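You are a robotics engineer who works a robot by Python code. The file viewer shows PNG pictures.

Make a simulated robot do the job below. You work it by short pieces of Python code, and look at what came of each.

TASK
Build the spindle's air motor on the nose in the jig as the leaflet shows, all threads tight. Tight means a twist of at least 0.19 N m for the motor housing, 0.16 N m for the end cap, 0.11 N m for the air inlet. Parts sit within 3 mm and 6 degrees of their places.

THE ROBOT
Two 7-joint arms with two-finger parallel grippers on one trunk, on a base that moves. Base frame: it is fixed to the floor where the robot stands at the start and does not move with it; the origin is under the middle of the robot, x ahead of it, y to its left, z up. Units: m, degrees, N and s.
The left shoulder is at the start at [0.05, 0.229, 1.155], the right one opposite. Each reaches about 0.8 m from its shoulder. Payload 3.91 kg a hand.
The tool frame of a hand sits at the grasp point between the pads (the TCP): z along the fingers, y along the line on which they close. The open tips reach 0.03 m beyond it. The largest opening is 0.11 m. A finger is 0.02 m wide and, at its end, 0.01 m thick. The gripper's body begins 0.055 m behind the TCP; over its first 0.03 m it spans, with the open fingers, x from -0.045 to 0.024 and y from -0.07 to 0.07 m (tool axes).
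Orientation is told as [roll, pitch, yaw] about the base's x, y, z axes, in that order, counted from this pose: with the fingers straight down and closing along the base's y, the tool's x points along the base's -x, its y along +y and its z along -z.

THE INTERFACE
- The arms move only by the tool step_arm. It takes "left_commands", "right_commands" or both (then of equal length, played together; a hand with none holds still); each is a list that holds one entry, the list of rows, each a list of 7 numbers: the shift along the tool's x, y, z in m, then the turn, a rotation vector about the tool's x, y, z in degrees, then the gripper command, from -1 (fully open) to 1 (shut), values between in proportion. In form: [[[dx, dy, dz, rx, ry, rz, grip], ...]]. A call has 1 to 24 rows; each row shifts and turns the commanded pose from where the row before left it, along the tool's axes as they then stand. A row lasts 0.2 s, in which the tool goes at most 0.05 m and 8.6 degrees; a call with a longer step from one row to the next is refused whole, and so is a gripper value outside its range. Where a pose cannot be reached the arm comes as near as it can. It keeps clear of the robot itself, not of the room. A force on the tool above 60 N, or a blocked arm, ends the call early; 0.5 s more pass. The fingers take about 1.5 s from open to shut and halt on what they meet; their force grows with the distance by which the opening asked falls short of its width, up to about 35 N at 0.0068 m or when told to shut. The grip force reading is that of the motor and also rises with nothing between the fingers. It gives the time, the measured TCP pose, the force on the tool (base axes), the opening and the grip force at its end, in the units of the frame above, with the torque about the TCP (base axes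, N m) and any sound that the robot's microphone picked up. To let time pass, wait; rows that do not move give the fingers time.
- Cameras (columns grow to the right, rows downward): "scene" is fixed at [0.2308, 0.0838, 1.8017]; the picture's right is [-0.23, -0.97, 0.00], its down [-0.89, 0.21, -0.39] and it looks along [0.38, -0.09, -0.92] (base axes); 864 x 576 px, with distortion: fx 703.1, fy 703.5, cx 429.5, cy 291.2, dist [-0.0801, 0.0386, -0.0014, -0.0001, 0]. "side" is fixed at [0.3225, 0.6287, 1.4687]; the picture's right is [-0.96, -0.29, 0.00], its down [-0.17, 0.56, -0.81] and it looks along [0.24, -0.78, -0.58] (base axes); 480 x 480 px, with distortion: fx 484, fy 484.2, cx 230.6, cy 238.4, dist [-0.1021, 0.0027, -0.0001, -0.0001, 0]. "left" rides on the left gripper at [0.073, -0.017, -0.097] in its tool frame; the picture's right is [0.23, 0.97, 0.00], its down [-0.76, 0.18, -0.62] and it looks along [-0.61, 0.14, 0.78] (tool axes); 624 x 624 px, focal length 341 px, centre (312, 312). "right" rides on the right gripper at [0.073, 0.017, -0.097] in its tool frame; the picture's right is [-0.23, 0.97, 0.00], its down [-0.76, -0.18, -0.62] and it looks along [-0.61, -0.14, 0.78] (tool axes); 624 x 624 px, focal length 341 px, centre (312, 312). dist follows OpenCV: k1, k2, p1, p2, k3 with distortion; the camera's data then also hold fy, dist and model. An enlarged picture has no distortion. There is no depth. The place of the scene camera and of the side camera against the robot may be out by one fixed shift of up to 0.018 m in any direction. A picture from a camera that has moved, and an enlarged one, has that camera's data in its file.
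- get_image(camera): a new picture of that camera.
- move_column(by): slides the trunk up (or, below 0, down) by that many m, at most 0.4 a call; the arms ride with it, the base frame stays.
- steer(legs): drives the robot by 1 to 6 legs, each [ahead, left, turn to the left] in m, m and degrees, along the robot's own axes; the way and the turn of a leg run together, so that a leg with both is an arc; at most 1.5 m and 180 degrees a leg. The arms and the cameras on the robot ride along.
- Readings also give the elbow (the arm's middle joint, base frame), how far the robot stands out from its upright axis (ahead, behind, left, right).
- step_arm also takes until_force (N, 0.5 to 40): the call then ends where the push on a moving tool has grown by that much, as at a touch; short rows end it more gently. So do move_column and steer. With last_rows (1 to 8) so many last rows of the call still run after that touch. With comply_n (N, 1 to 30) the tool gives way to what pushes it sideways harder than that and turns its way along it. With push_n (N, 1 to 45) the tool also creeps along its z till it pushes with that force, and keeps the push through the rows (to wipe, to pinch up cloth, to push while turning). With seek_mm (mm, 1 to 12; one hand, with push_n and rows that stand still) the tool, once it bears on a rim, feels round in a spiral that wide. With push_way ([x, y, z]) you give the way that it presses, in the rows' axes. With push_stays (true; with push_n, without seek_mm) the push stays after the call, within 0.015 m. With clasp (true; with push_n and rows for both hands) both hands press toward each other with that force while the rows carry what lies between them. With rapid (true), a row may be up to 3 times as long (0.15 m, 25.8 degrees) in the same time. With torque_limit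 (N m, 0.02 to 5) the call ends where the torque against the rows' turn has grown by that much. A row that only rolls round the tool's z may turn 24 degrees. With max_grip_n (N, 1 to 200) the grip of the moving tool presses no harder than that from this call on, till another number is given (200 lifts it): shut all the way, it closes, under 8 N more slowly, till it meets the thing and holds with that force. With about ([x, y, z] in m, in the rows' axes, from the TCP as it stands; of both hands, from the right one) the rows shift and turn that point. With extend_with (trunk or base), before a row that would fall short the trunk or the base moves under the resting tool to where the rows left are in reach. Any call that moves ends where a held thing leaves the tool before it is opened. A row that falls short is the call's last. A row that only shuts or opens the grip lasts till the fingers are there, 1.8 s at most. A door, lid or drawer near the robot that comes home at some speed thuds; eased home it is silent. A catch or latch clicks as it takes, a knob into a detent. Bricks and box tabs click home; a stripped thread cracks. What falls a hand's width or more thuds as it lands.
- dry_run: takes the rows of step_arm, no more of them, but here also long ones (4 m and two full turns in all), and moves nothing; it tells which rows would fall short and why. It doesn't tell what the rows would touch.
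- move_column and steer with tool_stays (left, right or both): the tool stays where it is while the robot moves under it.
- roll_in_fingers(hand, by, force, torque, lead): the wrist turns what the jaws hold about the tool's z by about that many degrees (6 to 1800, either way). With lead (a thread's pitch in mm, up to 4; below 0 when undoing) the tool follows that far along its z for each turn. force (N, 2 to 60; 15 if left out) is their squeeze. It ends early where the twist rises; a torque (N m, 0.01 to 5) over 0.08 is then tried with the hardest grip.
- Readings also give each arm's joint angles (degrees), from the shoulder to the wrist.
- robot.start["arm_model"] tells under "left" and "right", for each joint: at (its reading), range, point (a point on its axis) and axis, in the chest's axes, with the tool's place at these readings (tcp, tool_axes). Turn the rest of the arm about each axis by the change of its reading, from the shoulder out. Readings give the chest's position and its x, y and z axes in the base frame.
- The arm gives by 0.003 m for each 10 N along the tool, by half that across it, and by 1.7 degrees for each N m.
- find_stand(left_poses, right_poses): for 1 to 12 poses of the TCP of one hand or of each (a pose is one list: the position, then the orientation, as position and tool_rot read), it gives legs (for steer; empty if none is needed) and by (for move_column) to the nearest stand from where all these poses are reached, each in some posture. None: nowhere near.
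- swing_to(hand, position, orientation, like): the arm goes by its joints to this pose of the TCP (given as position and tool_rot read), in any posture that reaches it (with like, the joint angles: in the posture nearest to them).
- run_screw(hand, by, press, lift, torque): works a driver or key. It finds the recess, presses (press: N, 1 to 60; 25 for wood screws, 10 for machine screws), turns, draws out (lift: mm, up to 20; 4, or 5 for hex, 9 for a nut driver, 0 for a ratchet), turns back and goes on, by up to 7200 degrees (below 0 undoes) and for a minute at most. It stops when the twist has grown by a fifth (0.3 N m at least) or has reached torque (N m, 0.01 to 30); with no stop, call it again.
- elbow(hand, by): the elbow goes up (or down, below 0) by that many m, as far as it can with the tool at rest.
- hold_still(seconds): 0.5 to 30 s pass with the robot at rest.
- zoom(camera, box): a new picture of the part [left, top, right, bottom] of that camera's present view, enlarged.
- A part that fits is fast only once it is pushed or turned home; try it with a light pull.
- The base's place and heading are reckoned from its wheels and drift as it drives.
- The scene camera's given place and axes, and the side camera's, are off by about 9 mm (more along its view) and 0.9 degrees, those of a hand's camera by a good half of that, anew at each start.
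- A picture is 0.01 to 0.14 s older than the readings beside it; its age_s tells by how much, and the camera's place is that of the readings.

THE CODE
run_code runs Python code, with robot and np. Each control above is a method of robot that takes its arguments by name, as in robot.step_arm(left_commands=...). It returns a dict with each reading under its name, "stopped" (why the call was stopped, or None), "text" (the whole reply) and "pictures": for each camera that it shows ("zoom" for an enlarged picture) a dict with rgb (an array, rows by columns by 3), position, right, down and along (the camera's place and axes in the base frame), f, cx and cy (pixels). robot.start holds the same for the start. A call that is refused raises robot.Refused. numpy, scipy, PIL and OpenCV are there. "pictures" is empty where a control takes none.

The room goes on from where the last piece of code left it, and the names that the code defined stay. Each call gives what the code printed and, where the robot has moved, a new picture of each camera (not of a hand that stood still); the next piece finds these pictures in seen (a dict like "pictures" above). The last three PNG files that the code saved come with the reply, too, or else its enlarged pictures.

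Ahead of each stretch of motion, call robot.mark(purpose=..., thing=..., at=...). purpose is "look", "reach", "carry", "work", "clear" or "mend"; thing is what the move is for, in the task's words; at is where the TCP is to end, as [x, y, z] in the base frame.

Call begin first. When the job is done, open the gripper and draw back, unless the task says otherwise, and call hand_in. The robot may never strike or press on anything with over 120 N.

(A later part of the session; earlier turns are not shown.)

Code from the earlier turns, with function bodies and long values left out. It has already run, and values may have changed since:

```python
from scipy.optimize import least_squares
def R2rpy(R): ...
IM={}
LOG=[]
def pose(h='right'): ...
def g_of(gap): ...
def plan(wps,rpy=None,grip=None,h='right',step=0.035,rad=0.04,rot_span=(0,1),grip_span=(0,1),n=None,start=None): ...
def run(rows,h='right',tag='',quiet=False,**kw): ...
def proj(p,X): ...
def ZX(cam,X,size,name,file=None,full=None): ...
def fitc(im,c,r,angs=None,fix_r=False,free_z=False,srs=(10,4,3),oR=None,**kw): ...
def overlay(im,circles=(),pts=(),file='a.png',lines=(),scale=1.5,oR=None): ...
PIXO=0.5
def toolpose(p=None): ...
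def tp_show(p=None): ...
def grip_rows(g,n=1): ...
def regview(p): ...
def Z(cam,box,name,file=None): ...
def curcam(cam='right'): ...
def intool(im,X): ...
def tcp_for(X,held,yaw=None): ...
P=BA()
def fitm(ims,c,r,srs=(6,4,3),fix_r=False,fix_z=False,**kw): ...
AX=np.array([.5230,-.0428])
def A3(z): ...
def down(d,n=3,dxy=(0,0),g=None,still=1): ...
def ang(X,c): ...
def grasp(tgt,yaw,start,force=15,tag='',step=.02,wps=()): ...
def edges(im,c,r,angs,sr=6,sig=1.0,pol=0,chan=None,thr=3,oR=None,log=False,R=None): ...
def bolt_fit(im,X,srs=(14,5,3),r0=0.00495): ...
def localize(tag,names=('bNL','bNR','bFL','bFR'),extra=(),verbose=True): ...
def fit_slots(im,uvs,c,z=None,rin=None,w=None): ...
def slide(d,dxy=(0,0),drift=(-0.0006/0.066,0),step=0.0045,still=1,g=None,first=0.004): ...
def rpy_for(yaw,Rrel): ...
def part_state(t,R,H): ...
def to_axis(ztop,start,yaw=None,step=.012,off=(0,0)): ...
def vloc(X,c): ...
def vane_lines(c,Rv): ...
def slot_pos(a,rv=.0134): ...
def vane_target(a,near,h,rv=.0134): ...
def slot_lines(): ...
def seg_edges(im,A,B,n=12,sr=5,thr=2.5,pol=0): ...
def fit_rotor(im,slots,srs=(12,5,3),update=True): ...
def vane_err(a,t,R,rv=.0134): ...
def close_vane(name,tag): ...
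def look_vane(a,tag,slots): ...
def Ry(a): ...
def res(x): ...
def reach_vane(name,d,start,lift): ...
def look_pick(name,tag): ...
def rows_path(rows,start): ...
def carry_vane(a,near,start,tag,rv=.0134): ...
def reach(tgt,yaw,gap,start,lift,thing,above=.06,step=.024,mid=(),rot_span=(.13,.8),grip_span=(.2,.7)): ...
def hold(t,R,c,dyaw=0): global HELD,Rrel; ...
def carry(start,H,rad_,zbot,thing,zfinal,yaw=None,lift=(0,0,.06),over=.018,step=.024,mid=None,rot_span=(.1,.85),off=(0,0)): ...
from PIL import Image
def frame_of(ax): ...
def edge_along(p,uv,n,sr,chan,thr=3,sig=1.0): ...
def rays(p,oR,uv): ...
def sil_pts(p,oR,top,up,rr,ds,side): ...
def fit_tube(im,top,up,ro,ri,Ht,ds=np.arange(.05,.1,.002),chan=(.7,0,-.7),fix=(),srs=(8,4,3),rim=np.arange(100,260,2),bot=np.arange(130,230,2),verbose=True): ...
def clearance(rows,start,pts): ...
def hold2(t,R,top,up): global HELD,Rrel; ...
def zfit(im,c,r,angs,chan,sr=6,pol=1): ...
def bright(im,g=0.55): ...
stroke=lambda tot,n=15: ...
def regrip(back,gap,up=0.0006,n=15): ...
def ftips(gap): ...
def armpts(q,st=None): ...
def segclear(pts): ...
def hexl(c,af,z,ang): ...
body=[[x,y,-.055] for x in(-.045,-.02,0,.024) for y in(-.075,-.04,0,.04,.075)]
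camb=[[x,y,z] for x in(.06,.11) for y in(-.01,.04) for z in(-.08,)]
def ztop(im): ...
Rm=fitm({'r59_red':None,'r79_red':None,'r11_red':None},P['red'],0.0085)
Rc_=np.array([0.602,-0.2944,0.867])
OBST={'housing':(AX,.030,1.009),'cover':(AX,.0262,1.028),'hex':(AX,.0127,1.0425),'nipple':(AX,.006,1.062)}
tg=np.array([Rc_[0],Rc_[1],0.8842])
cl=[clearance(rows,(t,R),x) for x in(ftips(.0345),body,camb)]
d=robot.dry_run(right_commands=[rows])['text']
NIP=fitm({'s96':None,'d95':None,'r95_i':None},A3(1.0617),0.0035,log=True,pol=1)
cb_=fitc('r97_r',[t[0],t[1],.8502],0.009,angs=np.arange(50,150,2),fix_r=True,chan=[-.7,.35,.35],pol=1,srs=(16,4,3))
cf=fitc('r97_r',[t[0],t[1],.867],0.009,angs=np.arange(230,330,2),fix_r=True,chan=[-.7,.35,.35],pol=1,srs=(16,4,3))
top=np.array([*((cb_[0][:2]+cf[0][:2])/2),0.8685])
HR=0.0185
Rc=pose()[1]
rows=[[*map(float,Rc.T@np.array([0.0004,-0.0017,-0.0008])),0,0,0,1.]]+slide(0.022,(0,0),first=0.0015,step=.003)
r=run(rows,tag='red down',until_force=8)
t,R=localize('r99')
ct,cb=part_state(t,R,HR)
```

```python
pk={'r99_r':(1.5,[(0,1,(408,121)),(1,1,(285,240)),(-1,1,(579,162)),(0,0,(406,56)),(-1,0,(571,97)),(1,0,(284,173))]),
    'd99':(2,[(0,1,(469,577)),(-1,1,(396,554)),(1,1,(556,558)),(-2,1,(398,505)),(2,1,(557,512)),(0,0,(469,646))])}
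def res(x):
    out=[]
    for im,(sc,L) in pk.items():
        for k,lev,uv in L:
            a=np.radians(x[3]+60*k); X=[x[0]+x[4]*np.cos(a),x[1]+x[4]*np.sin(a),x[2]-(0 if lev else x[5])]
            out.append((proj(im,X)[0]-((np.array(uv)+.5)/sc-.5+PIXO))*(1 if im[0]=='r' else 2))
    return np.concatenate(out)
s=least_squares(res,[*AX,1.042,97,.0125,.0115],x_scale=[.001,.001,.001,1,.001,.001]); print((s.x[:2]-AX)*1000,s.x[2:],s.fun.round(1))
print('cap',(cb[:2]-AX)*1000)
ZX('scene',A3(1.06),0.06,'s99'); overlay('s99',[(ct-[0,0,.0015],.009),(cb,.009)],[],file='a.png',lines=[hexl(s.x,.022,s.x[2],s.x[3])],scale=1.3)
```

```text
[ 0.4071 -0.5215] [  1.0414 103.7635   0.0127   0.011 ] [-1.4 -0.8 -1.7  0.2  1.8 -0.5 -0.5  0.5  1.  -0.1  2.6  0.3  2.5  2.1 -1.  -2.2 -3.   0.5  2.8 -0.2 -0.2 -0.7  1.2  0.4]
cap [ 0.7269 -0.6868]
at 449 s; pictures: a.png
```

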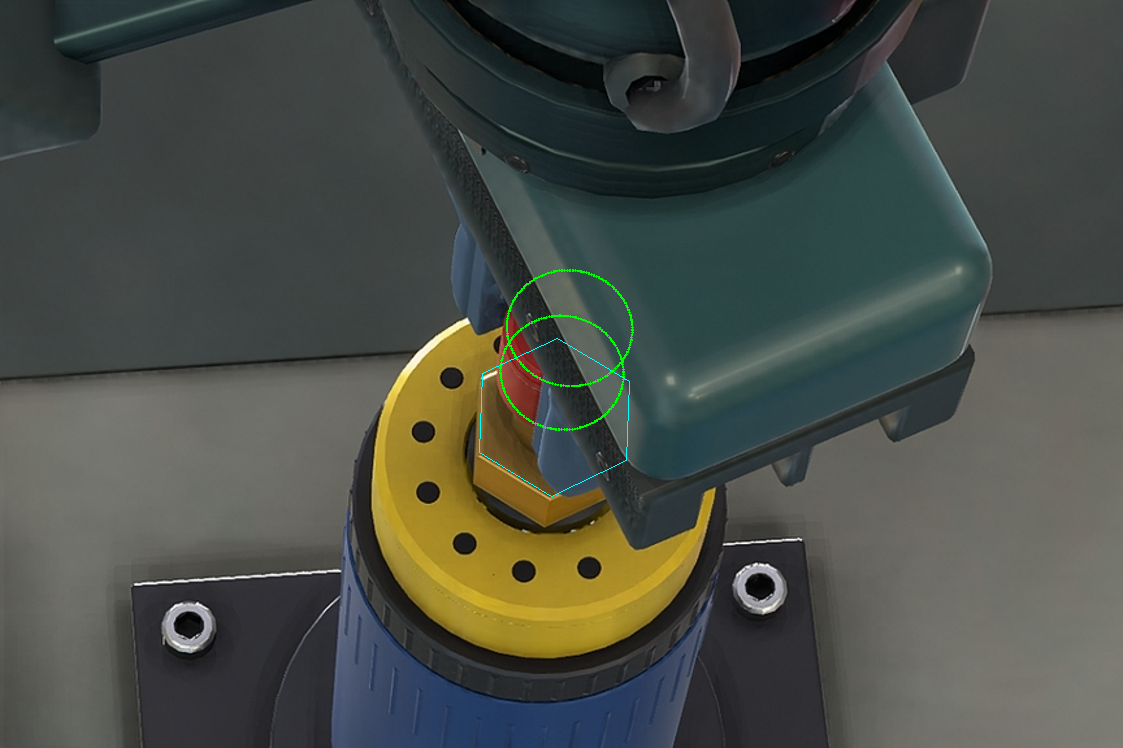

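```python
robot.mark(purpose='work',thing='red cap',at=(t-[0,0,.012]).tolist())
r=run(slide(0.017,(-0.0002,0.0001),first=0.001,step=.002,drift=(0,0),still=2),tag='red press',until_force=16,max_grip_n=28)
t,R=localize('r100'); ct,cb=part_state(t,R,HR)
ZX('right',ct-[0,0,.01],0.06,'r100_r'); ZX('side',A3(1.05),0.09,'d100')
overlay('r100_r',[(ct-[0,0,.0015],.009),(cb,.009)],[],file='a.png',scale=1.5)
overlay('d100',[(ct-[0,0,.0015],.009),(cb,.009)],[],file='b.png',scale=2)
```

```text
t 451.0 pos [0.5237, -0.0442, 1.0816] rot [0.4, 0.1, -79.1] F [-1.2, -0.9, 11.9] T [-0.05, 0.08, 0.01] gap 0.0168 gf 30.6 q [74.0, 66.7, -61.1, 133.7, -85.1, 104.3, -27.7] chest [0.1712, 0.1628, 1.2228] stopped None
   >> right joints allow a turn about the tool's z of: [200.0, -140.0]
   >> heard: snap
   >> stops so far: 1
  skip bNR 18.49 0.0 2
  skip bFR 12198.24 nan 0
loc ['bNL', 'bFL'] res 0.1 tool [ 0.5234 -0.0432  1.0811] [  0.41   0.06 -79.09] vs prior [-0.26  0.37 -0.06]
  top [   0.4    -0.49 1064.6 ] bottom [   0.44   -0.5  1046.1 ] rpy [  0.13  -0.04 -79.09]
at 451 s; pictures: scene, right, side, a.png, b.png
```

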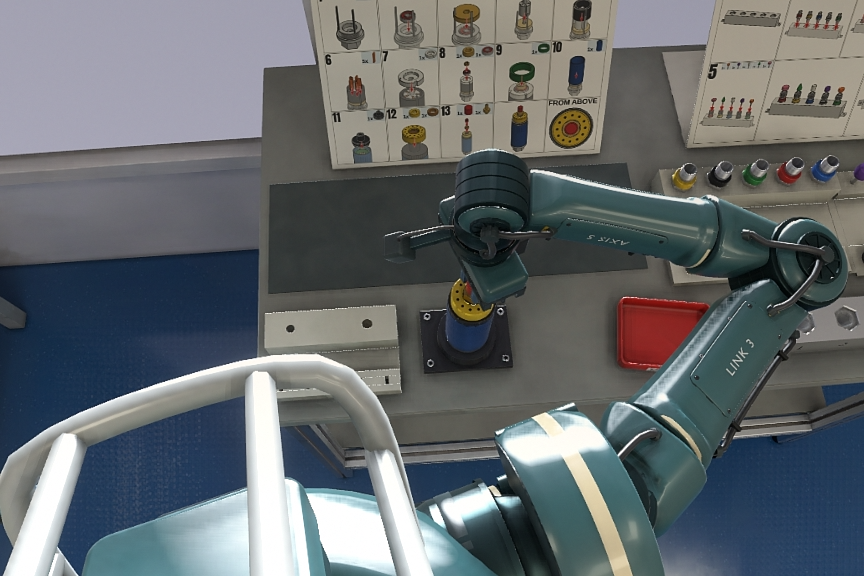

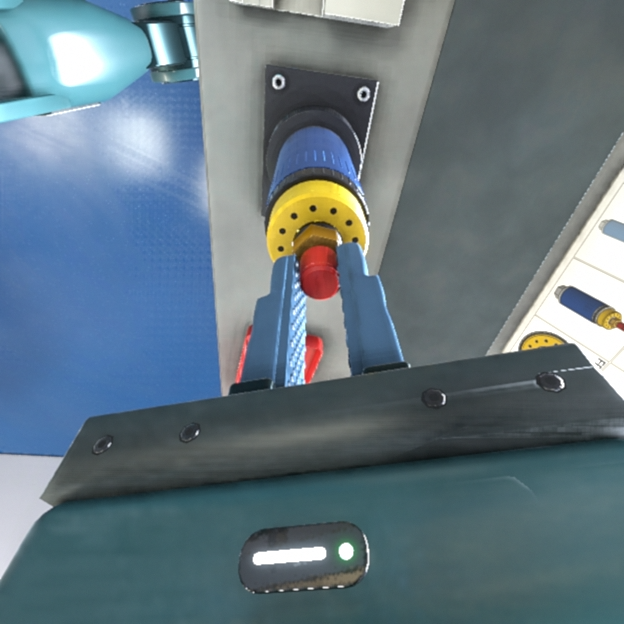

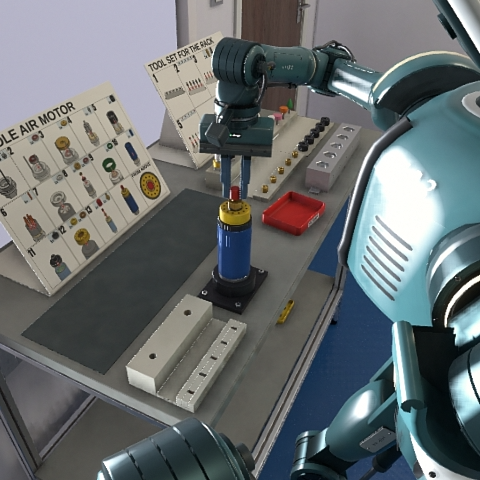

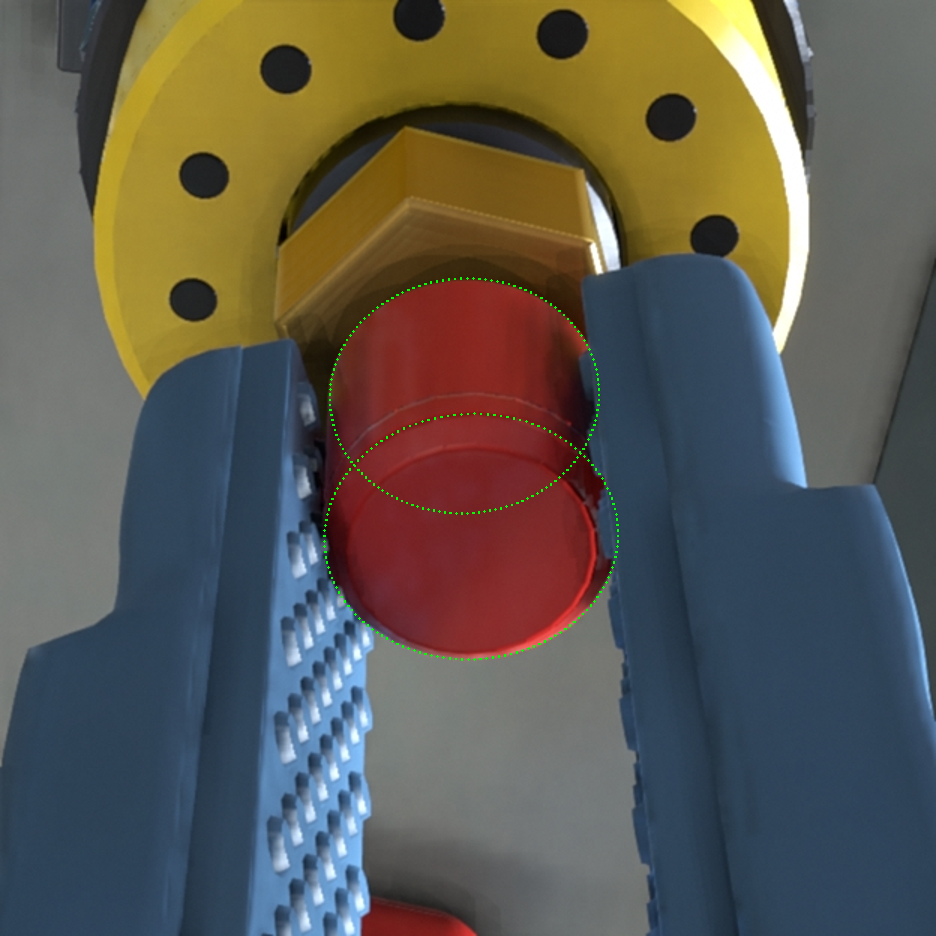

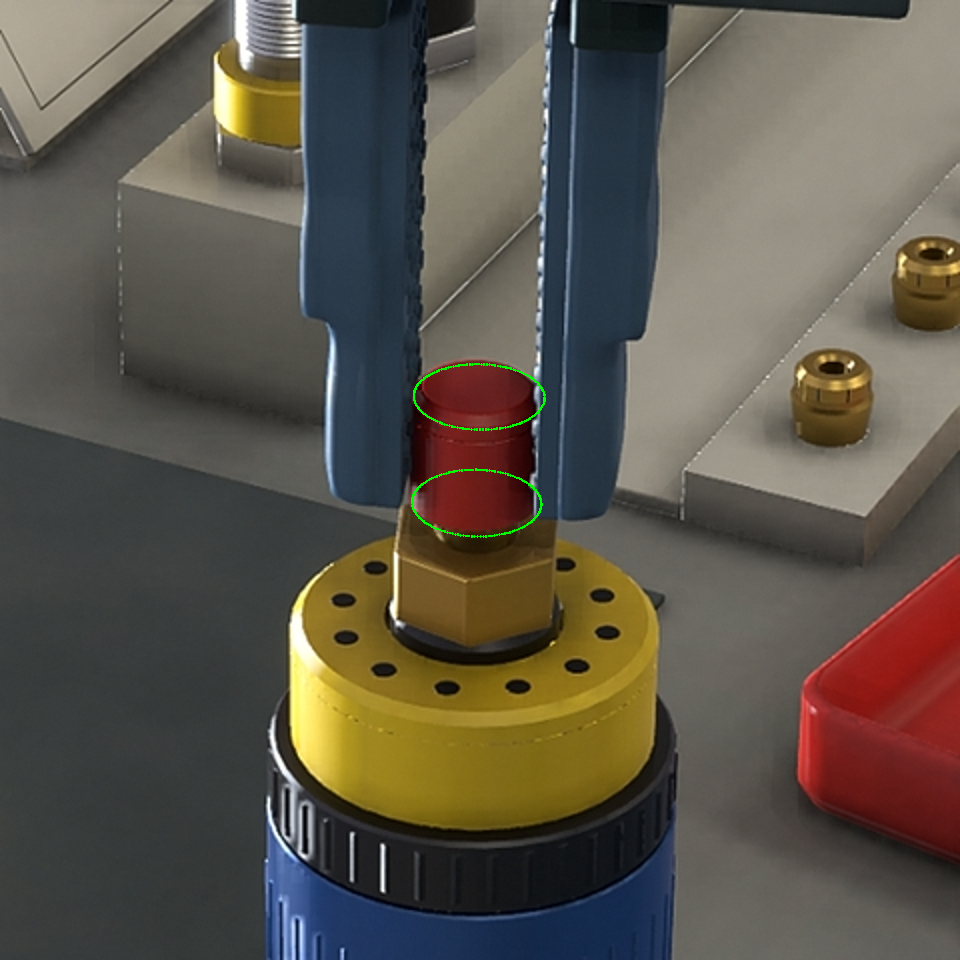

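```python
end=np.array([0.50,-0.19,1.145])
robot.mark(purpose='clear',thing='red cap',at=end.tolist())
r=run(grip_rows(g_of(0.032)),tag='open red',quiet=True,max_grip_n=200)
rows=plan([t+[0,0,.062],end],grip=-1,start=(t,R),step=.022,rad=.03,grip_span=(.15,.9))+grip_rows(-1)
OBST['nipple']=(AX,.009,1.065)
print([clearance(rows,(t,R),x) for x in(ftips(.032),body,camb)])
d=robot.dry_run(right_commands=[rows])['text']; print(d)
if 'every row' in d:
    r=run(rows,tag='draw back')
    ZX('side',A3(.975),0.24,'d101','a.png'); ZX('scene',A3(1.0),0.11,'s101','b.png'); ZX('right',A3(1.0),0.22,'r101','c.png')
```

```text
[{'housing': 41.9, 'cover': 23.0, 'hex': 9.0, 'nipple': 6.5}, {'housing': 127.1, 'cover': 108.1, 'hex': 93.6, 'nipple': 71.1}, {'housing': 155.1, 'cover': 137.4, 'hex': 127.8, 'nipple': 109.0}]
every row is in reach
t 455.2 pos [0.5, -0.1914, 1.1424] rot [0.2, 0.1, -79.5] F [-0.6, 0.8, -0.6] T [0.02, 0.0, 0.0] gap 0.1092 gf 0.0 q [79.2, 96.2, -55.8, 128.2, -74.0, 107.3, -58.6] chest [0.1722, 0.1624, 1.2209] stopped None
   >> right joints allow a turn about the tool's z of: [230.0, -110.0]
   >> stops so far: 1
at 455 s; pictures: scene, right, side, a.png, b.png, c.png
```

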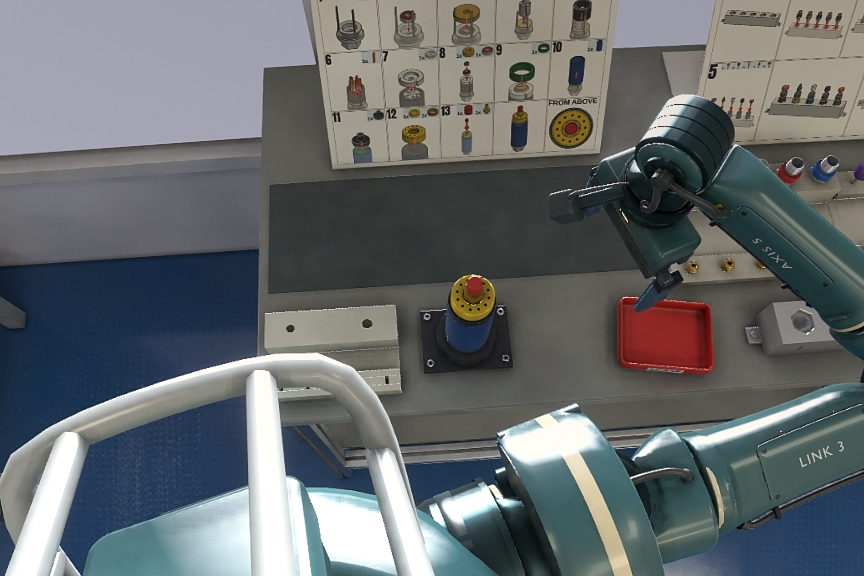

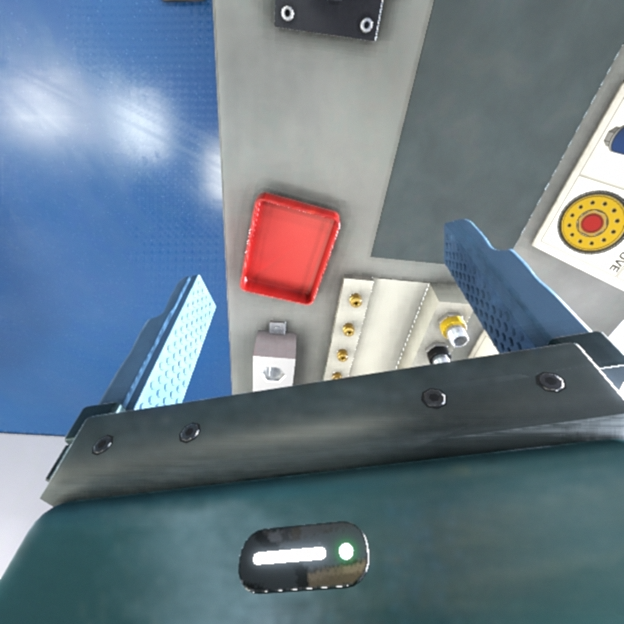

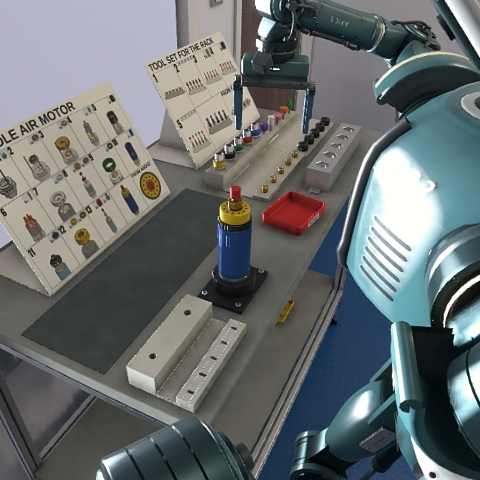

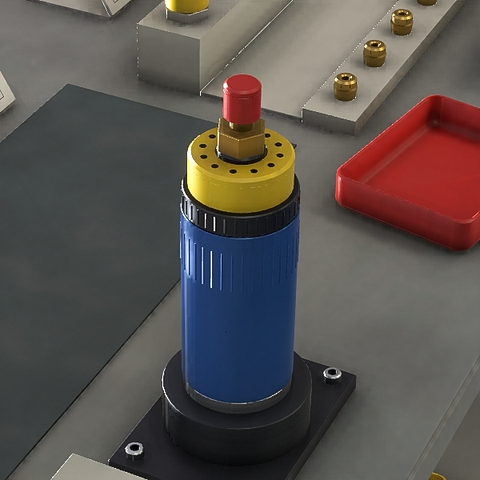

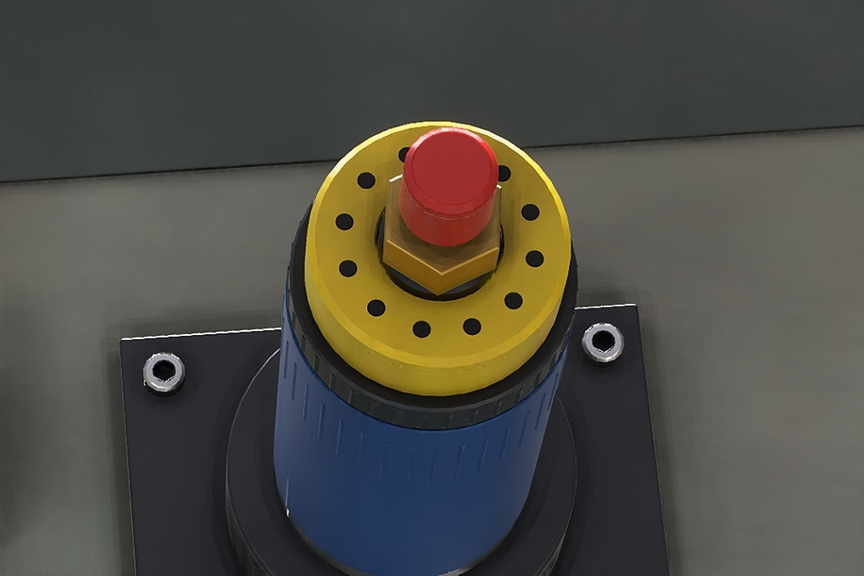

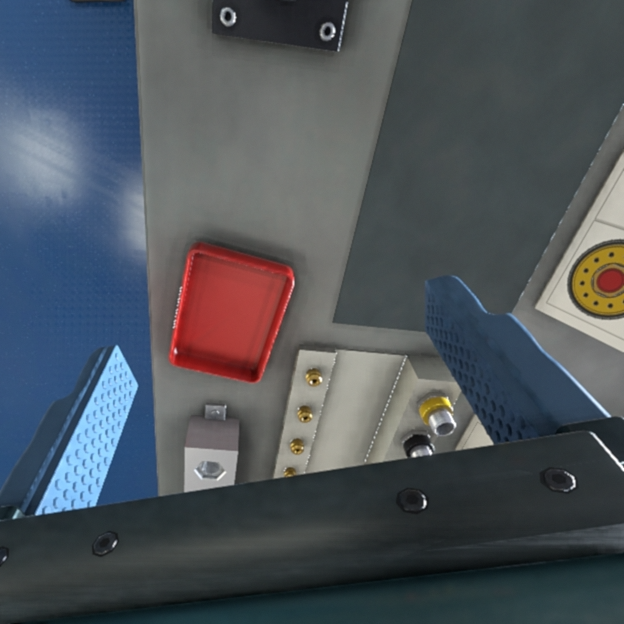

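```python
Z('scene',[470,95,614,191],'lf_c','a.png')
ZX('side',A3(1.03),0.09,'d102'); 
print('red top',fitm({'d102':None,'s101':None},A3(1.0646),0.0075,log=True))
Image.fromarray(IM['d102']['rgb']).resize((960,960),Image.BICUBIC).save('b.png')
now=robot.get_image(camera='side')['pictures']['side']['rgb']
Image.fromarray(np.hstack([IM['side0']['rgb'],now])).resize((1600,800),Image.BICUBIC).save('c.png')
print([ (tag,l.get('heard')) for tag,l in LOG if 'heard' in l])
```

```text
red top (array([ 0.5227, -0.0426,  1.0658]), np.float64(0.00747), 0.232, 193)
[('yellow down', 'snap'), ('red press', 'snap')]
at 455 s; pictures: a.png, b.png, c.png
```

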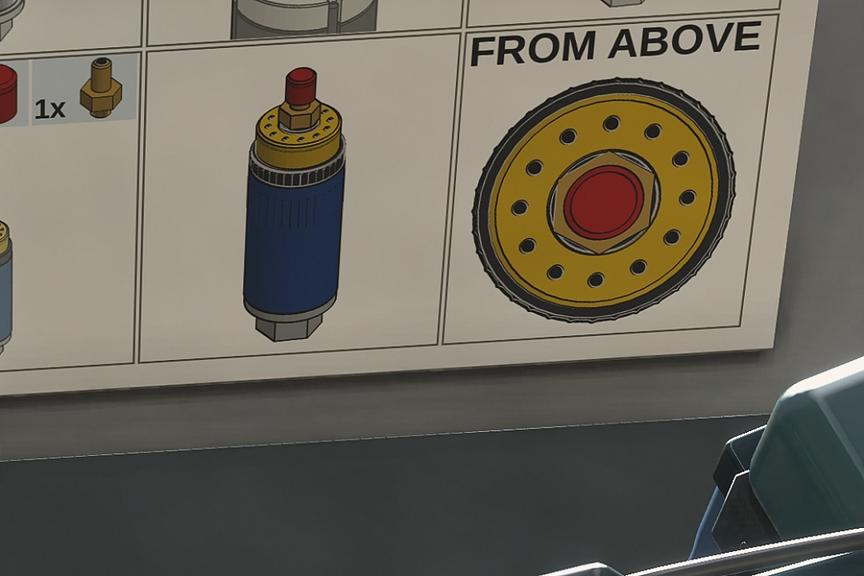

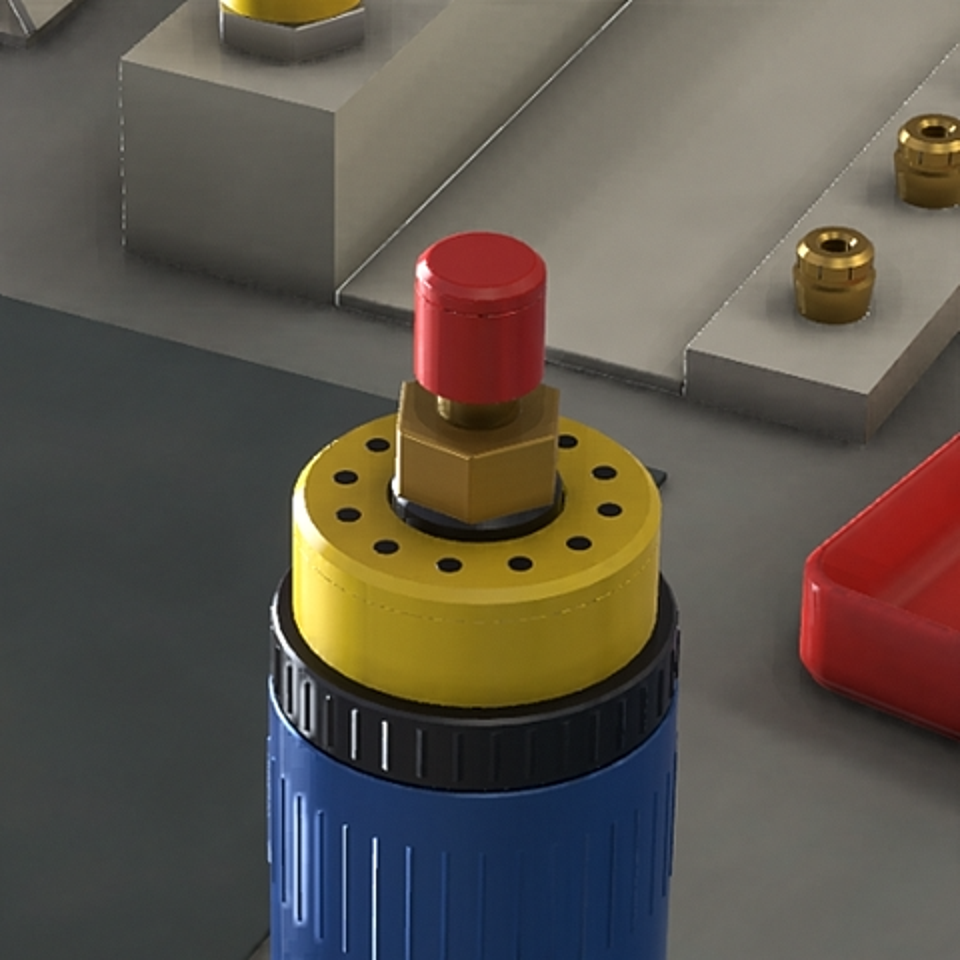

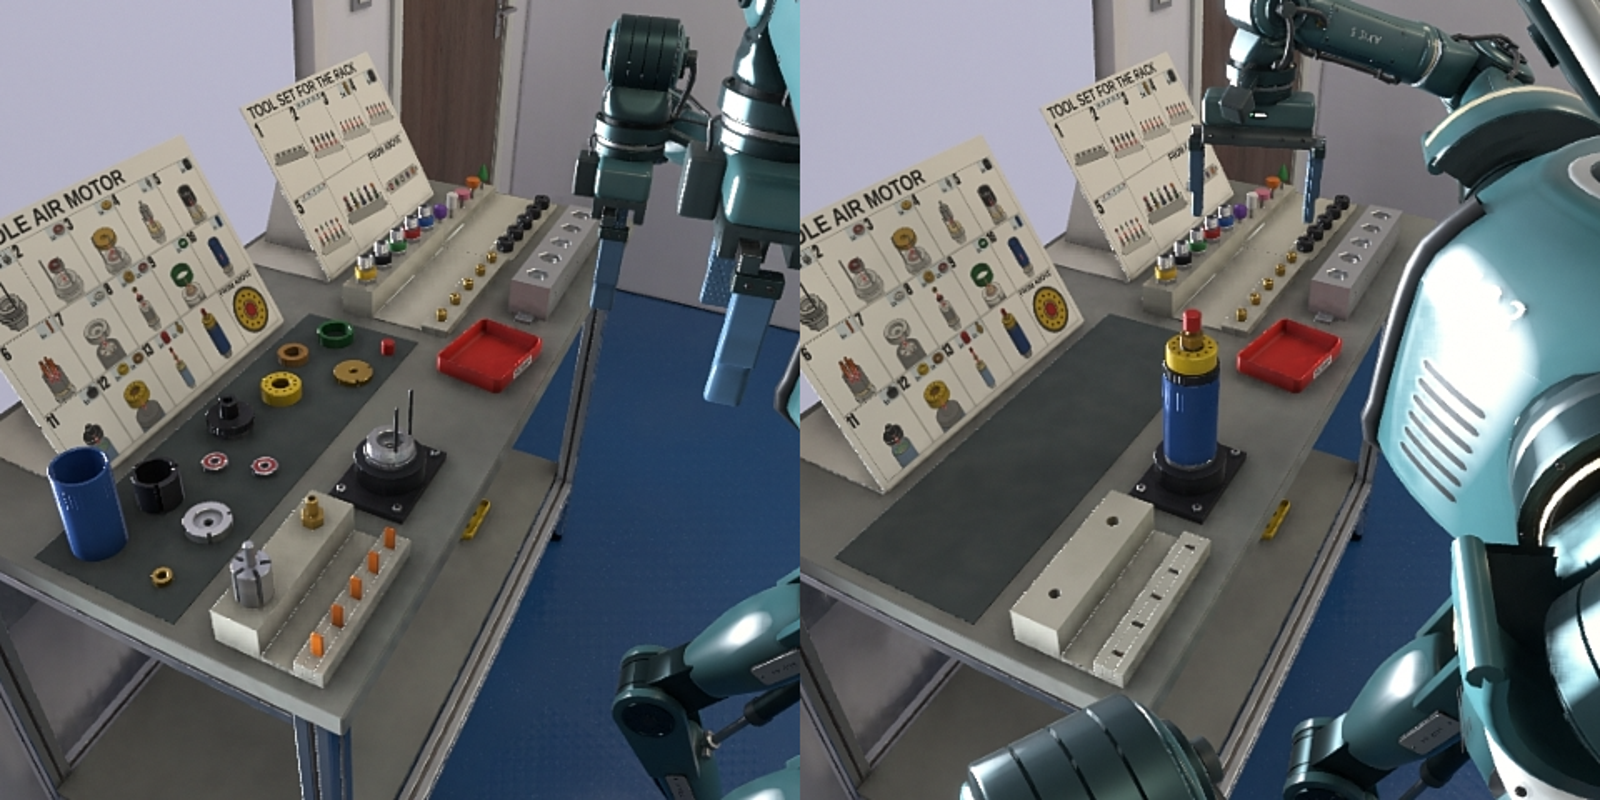

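Request:
hand_in()

```text
Handed in.
```

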